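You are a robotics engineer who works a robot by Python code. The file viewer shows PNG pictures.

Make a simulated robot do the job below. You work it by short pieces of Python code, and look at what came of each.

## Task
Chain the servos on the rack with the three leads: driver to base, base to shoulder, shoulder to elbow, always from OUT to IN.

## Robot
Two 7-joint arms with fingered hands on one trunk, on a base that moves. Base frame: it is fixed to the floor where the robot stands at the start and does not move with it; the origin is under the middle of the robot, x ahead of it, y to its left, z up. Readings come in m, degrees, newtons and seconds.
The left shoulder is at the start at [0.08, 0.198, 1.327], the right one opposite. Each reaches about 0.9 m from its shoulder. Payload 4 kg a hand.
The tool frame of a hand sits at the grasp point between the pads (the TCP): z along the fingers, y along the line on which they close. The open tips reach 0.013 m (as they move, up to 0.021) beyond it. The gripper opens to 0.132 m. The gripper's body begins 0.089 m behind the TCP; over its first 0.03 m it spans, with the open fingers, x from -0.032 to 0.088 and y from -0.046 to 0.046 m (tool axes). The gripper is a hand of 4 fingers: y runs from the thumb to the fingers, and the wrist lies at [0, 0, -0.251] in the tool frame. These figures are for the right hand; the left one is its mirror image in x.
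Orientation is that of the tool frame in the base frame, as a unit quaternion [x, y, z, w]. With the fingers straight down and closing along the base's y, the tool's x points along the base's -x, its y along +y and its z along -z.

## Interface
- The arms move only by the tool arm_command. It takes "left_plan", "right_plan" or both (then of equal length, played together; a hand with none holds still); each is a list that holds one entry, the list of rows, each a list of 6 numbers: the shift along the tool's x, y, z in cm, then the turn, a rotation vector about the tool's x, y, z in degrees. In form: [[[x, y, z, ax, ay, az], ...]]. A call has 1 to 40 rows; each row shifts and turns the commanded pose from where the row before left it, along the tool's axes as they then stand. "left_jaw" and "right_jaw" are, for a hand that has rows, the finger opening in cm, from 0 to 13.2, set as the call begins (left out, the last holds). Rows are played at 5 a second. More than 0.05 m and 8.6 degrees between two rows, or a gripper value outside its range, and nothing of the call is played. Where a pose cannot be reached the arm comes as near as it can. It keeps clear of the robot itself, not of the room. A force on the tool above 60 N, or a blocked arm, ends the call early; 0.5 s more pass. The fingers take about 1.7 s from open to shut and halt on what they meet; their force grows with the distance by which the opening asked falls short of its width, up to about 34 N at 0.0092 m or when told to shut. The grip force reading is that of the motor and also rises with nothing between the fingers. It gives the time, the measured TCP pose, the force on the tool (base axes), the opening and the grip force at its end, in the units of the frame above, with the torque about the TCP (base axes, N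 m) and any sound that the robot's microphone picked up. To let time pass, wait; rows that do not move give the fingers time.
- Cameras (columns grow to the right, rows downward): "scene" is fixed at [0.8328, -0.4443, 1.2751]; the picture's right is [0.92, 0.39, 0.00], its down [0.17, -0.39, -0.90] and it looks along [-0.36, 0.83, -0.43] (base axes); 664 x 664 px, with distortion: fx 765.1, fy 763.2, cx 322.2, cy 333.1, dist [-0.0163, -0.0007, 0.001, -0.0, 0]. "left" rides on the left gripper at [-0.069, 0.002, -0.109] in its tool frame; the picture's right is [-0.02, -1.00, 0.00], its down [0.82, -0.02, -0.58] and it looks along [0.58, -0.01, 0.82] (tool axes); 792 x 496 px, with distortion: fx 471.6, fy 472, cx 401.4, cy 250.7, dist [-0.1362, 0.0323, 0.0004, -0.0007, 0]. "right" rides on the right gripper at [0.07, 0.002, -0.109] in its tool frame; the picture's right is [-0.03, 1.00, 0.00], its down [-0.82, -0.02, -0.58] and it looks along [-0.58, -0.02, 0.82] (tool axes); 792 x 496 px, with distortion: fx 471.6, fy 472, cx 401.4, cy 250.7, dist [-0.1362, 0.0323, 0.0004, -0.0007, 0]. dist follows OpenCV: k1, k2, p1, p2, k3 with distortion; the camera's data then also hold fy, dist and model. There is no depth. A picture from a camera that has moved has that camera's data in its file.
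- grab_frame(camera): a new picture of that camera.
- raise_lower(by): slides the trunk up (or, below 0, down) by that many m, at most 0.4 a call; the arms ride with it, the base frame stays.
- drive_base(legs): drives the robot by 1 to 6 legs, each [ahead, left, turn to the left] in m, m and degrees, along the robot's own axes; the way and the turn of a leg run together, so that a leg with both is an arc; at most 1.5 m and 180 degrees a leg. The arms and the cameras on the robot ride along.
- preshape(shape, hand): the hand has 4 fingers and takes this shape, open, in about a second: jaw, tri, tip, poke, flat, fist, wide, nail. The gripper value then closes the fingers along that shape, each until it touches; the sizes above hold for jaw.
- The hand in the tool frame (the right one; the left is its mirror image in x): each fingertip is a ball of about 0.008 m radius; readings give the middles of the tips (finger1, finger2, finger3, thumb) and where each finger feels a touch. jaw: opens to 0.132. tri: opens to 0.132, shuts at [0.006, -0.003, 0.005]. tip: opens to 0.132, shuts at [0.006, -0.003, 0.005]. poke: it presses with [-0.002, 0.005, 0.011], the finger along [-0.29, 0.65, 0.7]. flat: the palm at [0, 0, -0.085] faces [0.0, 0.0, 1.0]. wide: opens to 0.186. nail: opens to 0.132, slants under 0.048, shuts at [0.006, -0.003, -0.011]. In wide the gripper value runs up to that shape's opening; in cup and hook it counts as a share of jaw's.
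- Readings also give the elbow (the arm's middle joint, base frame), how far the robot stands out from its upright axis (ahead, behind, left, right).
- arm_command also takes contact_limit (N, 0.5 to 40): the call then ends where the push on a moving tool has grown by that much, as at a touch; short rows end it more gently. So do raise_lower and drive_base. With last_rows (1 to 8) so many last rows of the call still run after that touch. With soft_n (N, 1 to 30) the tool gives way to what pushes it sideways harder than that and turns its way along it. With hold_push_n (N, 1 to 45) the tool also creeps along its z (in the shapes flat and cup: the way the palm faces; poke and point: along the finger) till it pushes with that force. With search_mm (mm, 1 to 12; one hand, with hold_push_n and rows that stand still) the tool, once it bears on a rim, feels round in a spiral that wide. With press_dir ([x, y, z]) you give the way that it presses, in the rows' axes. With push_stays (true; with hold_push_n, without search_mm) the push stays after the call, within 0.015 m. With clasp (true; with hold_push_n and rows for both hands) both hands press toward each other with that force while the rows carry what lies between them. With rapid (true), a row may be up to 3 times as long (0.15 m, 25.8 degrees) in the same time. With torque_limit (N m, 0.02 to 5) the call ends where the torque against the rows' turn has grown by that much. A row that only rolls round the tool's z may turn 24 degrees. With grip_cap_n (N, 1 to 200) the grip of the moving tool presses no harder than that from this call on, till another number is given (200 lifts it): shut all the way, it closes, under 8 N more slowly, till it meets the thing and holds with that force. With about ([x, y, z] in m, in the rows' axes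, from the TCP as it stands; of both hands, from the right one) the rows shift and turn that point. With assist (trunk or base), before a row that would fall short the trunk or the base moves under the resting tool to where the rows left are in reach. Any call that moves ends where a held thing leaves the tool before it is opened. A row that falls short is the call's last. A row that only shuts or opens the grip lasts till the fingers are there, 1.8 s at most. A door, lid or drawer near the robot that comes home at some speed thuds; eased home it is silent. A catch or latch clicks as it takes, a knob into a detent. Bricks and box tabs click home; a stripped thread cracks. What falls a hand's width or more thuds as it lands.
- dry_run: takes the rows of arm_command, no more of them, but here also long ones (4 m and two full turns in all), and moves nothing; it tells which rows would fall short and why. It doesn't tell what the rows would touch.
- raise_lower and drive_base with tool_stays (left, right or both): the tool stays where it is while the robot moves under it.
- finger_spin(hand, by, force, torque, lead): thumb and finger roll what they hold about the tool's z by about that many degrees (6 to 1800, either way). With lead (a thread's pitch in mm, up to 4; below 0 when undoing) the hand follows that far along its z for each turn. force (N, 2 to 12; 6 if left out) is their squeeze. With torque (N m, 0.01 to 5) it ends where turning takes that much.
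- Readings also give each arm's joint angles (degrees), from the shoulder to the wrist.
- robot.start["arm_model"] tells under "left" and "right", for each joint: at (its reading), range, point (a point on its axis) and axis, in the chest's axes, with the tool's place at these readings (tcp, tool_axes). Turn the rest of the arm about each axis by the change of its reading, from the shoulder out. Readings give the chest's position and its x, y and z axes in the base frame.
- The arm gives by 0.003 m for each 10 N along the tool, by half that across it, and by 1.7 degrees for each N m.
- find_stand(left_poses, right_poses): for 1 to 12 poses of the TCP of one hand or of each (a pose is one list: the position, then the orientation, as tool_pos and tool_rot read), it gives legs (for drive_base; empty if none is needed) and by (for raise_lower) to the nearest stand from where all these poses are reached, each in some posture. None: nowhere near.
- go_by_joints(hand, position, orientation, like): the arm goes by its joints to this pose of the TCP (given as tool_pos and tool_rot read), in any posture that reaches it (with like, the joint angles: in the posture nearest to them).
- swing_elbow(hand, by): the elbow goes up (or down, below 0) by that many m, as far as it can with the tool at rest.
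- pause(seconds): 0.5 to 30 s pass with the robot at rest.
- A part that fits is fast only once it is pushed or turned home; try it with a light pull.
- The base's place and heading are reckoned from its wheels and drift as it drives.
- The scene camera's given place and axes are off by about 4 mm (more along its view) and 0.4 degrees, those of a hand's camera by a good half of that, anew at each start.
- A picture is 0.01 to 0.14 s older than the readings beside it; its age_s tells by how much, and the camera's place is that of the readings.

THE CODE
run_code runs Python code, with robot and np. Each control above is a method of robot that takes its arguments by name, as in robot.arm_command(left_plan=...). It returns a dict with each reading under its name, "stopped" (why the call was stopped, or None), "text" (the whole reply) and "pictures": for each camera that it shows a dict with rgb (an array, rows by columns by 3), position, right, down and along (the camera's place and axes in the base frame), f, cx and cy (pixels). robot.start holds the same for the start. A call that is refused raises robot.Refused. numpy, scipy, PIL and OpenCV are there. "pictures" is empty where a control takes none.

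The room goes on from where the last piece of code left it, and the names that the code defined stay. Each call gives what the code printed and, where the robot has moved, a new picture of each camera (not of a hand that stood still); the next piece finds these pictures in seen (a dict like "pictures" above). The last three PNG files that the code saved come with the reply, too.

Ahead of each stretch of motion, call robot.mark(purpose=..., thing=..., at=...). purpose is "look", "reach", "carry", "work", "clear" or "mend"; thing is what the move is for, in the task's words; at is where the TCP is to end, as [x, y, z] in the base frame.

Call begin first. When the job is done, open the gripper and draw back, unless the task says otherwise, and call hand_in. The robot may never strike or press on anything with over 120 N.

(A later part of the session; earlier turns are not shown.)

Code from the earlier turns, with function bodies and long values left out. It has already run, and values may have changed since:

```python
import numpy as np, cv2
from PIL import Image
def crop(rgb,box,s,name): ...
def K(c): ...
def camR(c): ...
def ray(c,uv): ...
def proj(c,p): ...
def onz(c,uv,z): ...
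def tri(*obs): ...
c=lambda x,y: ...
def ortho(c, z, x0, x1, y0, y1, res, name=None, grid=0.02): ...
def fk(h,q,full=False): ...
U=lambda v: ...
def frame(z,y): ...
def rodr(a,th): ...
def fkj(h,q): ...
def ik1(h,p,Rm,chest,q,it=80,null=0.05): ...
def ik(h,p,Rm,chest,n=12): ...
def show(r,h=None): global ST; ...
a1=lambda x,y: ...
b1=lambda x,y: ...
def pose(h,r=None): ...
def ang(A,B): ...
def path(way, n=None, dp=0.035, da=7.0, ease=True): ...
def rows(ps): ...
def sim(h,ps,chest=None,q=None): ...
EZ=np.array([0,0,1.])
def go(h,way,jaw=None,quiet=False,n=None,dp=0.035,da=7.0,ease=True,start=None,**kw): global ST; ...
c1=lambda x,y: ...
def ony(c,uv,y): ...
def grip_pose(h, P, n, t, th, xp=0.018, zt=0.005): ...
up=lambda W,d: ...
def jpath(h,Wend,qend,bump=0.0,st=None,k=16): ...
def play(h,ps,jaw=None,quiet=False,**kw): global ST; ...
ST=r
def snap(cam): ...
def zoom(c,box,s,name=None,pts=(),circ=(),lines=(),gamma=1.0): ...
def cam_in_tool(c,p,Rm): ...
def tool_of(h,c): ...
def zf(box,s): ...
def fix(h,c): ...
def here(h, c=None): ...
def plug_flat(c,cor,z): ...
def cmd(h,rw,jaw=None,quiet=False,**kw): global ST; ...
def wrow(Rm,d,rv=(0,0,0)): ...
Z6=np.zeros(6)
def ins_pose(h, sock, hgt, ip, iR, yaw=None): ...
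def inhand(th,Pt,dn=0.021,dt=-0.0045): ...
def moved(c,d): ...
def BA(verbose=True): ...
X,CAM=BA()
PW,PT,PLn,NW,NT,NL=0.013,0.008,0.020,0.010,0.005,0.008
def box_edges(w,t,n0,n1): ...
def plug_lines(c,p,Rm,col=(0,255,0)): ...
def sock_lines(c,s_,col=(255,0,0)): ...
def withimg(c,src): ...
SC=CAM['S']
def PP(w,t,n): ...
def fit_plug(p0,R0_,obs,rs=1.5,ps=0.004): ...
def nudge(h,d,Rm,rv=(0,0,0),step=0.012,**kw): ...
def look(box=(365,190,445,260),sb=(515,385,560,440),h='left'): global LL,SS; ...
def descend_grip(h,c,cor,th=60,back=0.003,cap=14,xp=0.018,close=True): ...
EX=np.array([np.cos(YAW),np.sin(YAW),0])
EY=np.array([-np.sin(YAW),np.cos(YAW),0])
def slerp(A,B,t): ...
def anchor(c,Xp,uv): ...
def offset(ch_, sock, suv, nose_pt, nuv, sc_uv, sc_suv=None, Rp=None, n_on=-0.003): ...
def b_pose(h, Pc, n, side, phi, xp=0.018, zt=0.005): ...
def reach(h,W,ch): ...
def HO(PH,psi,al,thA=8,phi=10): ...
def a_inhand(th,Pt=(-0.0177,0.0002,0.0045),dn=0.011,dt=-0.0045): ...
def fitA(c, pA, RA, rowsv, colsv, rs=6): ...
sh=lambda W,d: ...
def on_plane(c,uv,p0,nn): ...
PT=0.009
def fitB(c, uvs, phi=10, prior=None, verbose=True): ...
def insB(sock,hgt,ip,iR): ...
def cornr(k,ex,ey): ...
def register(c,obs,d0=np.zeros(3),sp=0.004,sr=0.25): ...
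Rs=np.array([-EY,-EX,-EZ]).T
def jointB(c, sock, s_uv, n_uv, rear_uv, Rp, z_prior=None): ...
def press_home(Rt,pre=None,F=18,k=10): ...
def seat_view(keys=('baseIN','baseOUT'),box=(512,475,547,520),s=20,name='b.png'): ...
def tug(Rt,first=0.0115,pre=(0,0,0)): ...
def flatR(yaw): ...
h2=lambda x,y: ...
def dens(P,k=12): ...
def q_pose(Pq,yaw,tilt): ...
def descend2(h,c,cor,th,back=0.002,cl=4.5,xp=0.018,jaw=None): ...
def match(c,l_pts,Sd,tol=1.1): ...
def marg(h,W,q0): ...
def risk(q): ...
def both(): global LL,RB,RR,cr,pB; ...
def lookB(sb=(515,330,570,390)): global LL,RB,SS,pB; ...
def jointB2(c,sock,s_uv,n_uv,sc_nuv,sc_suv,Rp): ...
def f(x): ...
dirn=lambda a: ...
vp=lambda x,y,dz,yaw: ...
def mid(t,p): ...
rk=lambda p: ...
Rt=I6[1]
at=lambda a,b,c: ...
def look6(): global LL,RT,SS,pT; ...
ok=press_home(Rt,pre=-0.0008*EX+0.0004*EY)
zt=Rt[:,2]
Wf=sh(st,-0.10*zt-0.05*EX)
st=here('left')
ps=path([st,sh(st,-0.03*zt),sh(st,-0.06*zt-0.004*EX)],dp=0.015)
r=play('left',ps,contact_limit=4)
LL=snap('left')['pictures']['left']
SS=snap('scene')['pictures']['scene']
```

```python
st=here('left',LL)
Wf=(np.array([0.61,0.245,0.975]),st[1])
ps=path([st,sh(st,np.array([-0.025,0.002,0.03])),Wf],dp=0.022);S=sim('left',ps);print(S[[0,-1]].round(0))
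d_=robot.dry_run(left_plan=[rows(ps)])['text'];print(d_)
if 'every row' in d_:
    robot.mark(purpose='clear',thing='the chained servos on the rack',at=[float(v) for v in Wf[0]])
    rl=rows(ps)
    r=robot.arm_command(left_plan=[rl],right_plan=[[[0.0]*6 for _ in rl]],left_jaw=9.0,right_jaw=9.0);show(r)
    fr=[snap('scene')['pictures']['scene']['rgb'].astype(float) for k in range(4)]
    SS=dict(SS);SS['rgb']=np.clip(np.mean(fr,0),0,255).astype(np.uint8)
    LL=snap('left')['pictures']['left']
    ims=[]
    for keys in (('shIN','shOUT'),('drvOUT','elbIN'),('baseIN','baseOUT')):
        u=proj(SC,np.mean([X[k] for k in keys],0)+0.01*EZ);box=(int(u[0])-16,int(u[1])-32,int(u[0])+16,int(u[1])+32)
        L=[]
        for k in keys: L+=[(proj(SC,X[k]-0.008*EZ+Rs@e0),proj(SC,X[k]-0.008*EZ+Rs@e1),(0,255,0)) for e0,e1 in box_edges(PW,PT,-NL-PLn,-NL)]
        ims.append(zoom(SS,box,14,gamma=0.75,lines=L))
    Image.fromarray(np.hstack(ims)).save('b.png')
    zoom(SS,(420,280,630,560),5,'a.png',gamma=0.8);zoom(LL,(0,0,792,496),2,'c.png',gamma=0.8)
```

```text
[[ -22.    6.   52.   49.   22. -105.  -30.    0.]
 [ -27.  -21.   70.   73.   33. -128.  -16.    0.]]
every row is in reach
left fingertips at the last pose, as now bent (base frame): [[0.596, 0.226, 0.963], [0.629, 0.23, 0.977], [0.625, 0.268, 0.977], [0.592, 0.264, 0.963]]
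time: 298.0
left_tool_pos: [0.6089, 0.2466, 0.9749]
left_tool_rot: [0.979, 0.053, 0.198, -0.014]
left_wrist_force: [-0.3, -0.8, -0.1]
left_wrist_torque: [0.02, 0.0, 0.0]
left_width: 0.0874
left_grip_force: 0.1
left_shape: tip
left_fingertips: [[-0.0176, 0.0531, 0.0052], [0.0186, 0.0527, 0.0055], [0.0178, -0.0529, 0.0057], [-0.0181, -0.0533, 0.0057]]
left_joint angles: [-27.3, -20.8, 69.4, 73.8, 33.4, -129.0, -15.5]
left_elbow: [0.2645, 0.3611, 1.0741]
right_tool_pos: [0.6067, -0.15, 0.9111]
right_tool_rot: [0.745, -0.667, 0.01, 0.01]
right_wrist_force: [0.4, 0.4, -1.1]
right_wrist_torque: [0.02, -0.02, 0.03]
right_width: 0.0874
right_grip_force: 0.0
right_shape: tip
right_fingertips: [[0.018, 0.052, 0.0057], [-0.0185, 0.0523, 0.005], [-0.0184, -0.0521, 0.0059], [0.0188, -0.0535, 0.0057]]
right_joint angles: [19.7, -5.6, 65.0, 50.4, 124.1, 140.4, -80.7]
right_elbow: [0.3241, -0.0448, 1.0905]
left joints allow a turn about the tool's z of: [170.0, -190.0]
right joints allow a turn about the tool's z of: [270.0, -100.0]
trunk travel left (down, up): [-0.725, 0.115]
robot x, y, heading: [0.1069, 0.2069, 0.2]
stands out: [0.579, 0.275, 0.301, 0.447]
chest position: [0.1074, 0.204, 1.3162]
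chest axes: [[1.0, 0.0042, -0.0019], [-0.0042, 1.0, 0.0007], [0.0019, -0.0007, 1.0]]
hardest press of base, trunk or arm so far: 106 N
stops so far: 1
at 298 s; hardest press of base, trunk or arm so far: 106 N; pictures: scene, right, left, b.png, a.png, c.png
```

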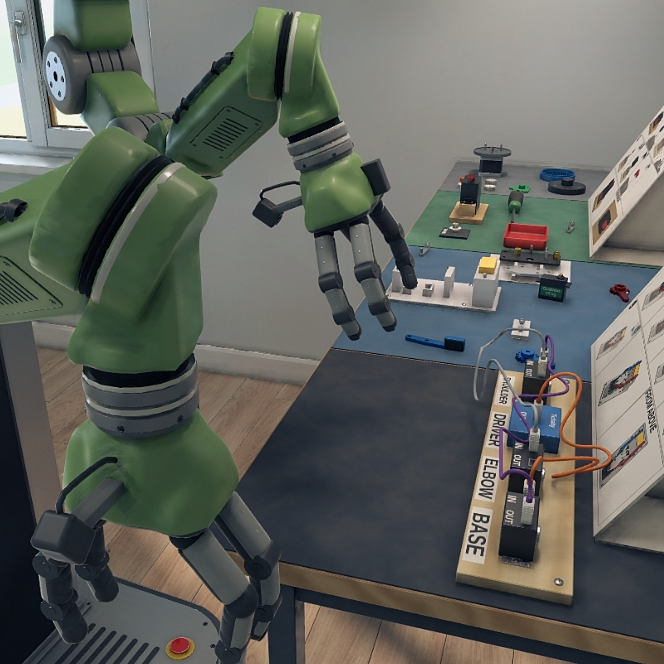

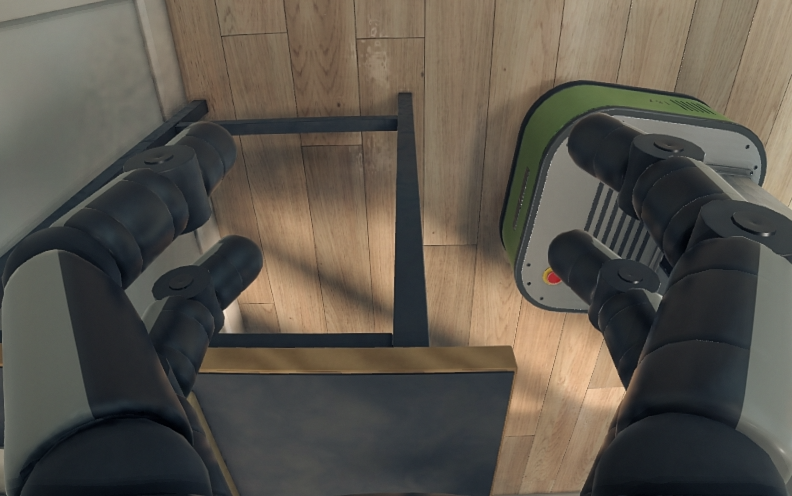

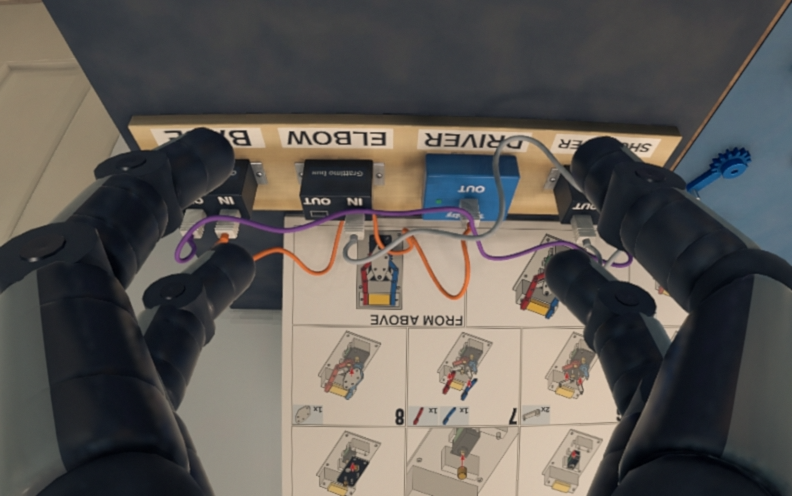

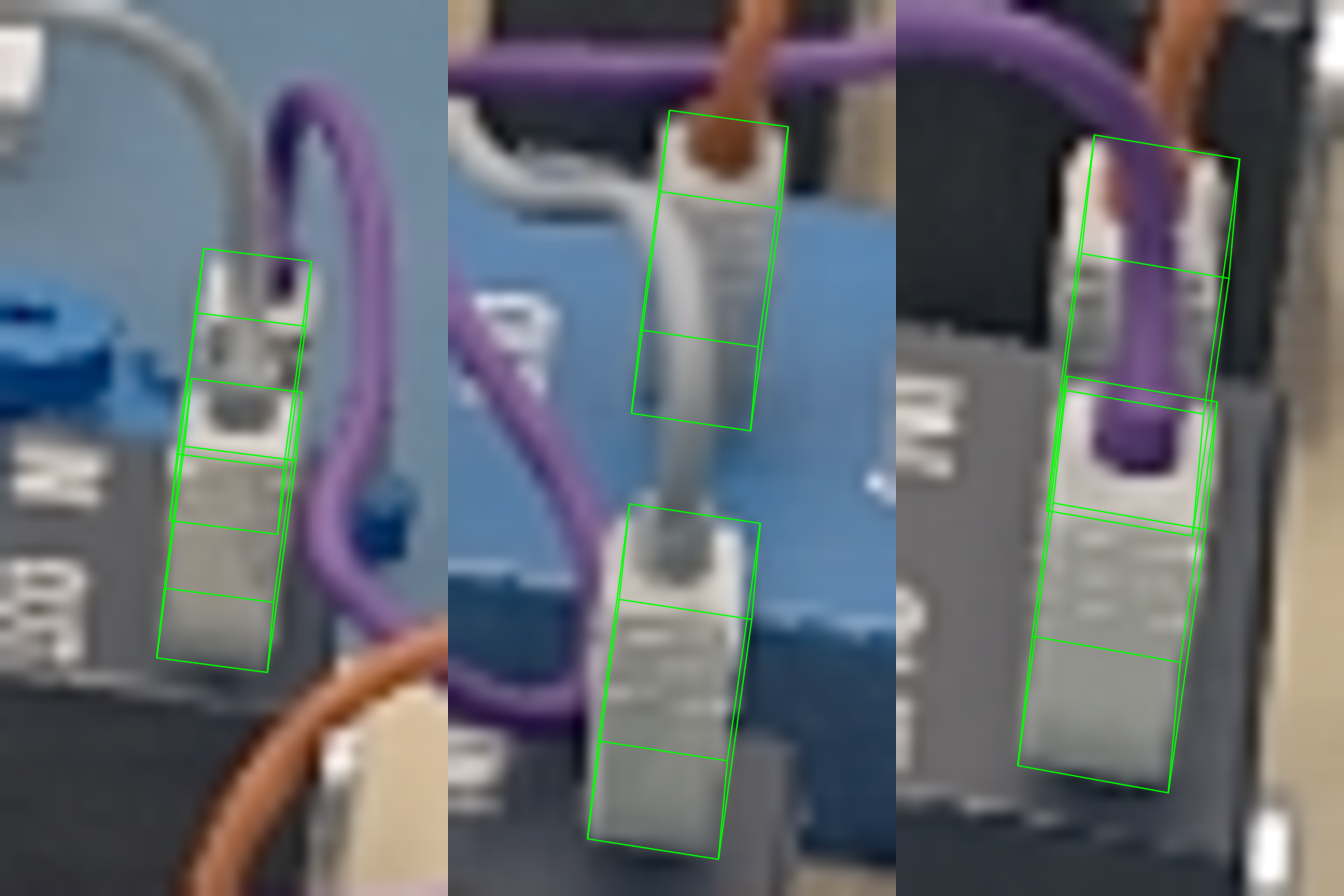

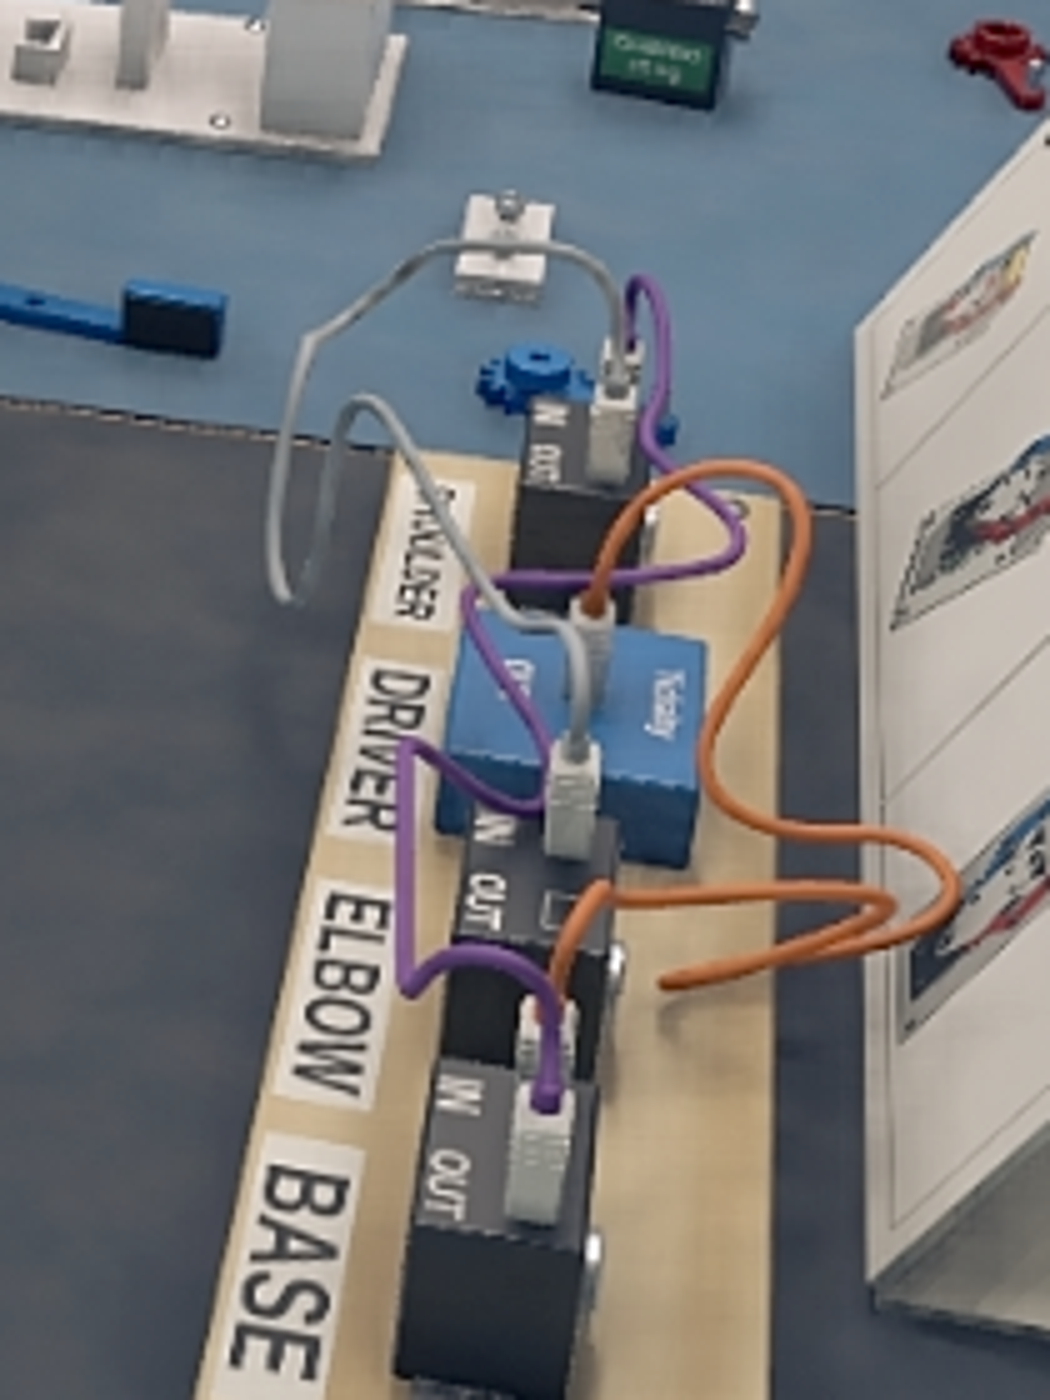

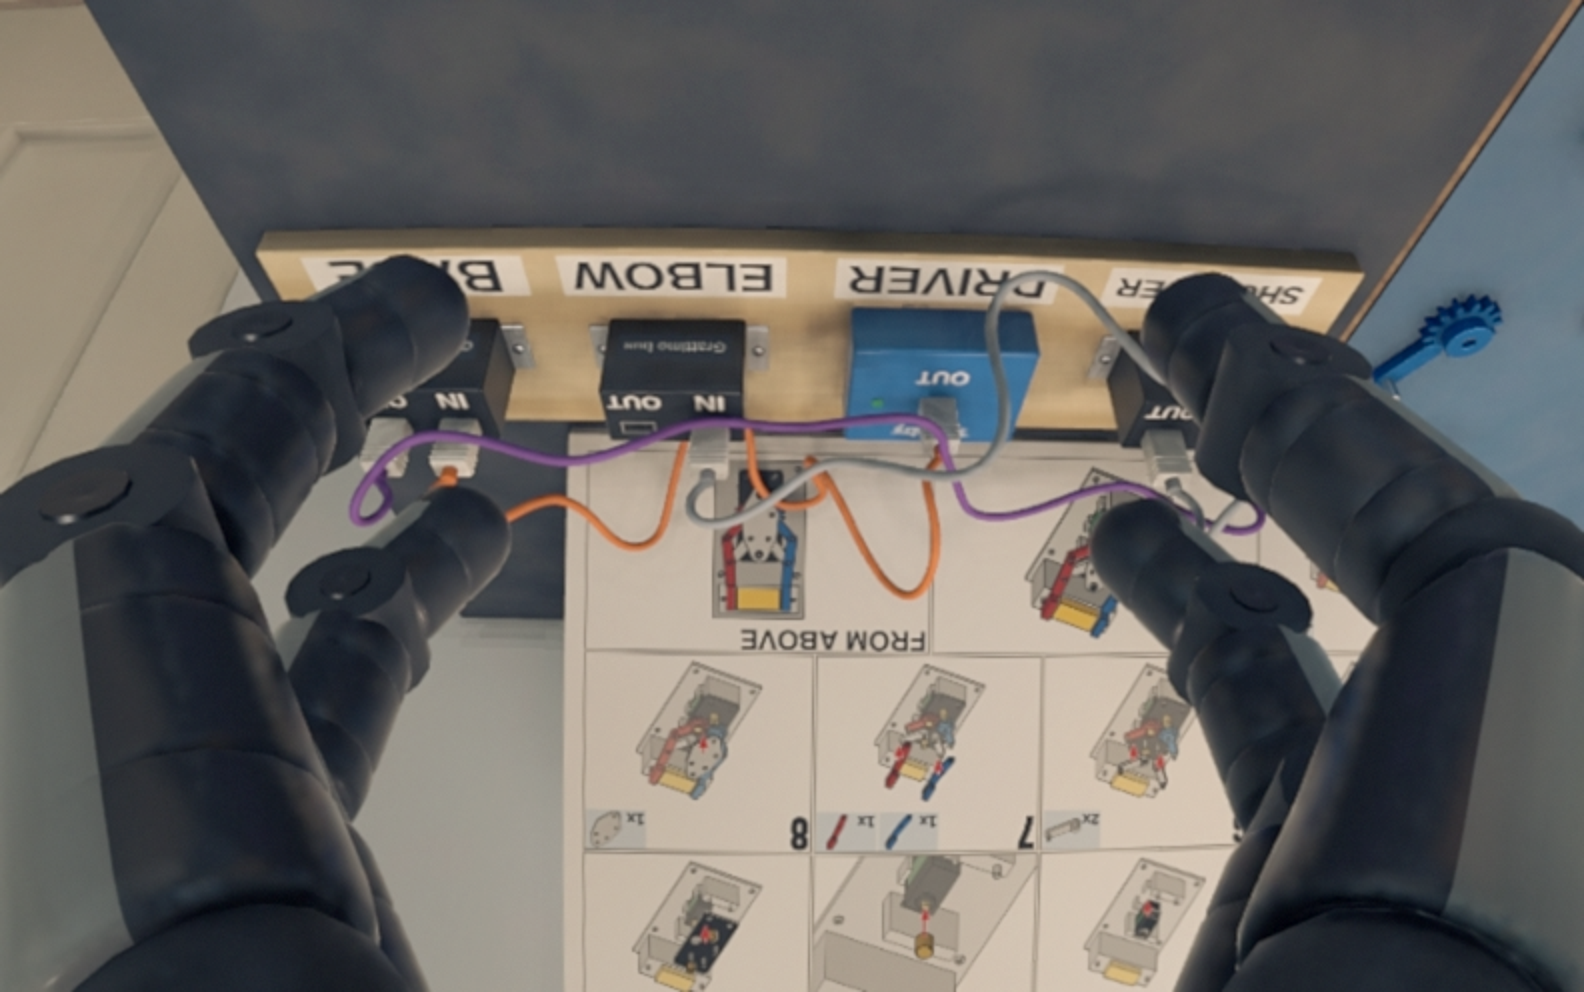

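```python
S0=robot.start['pictures']['scene']
box=(370,130,664,610)
Image.fromarray(np.hstack([zoom(S0,box,2.4),zoom(SS,box,2.4)])).save('a.png')
```

```text
at 298 s; hardest press of base, trunk or arm so far: 106 N; pictures: a.png
```

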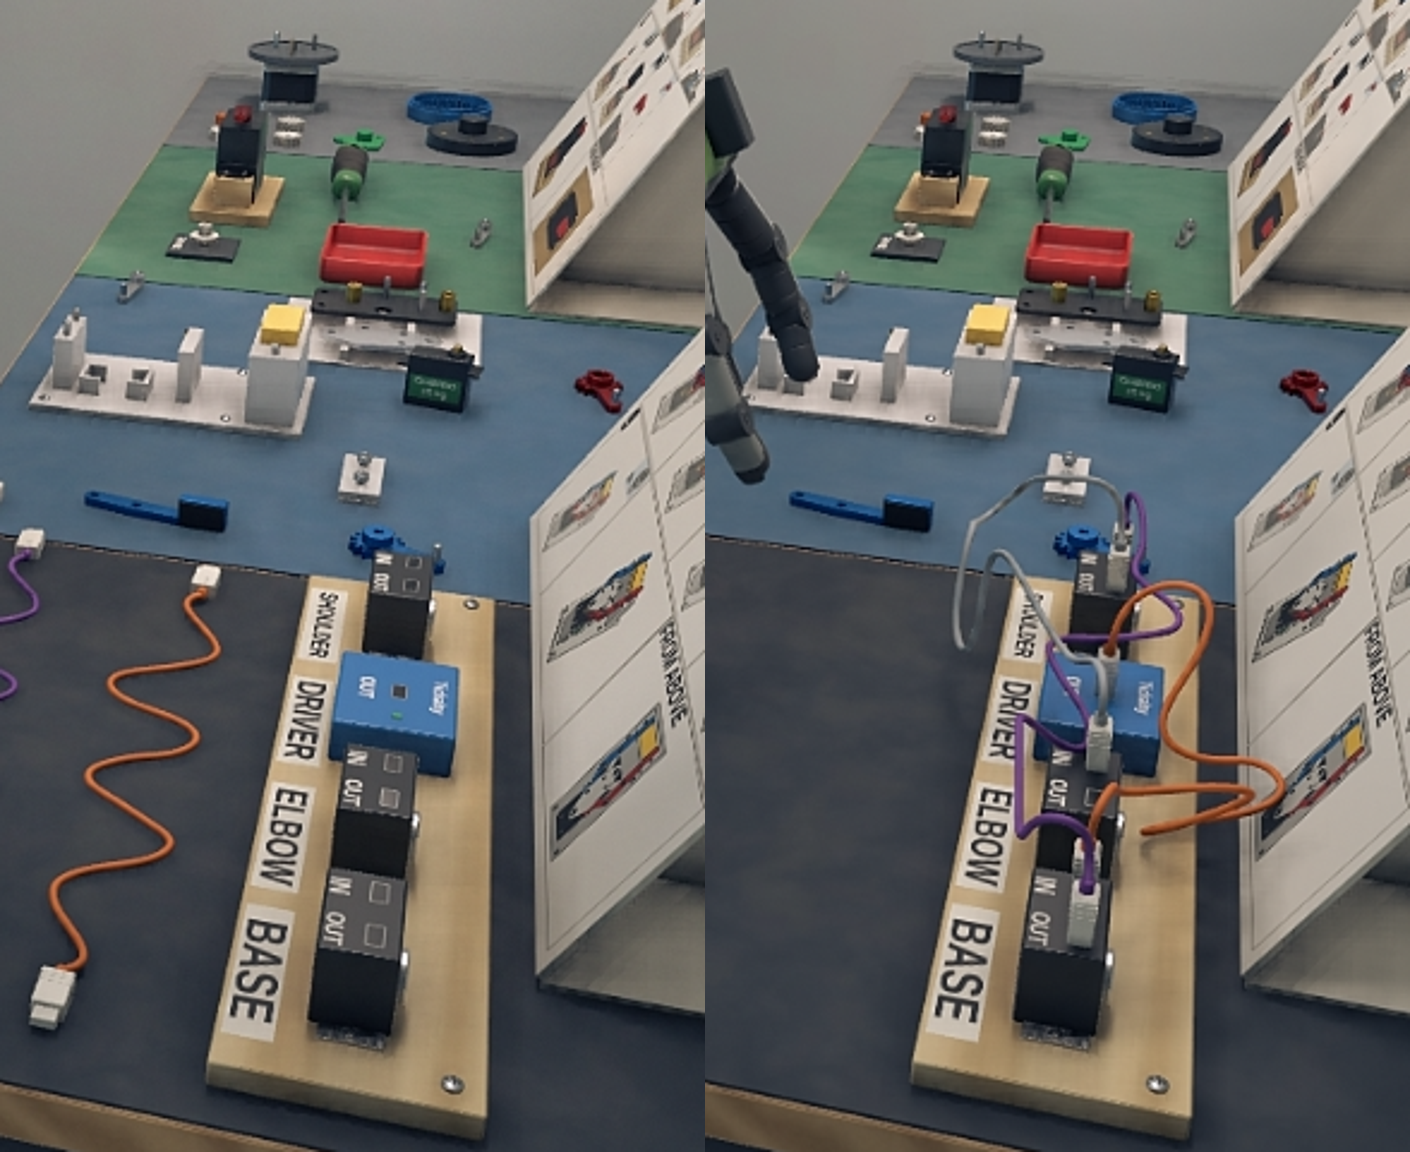

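Request:
hand_in()

```text
Handed in.
```

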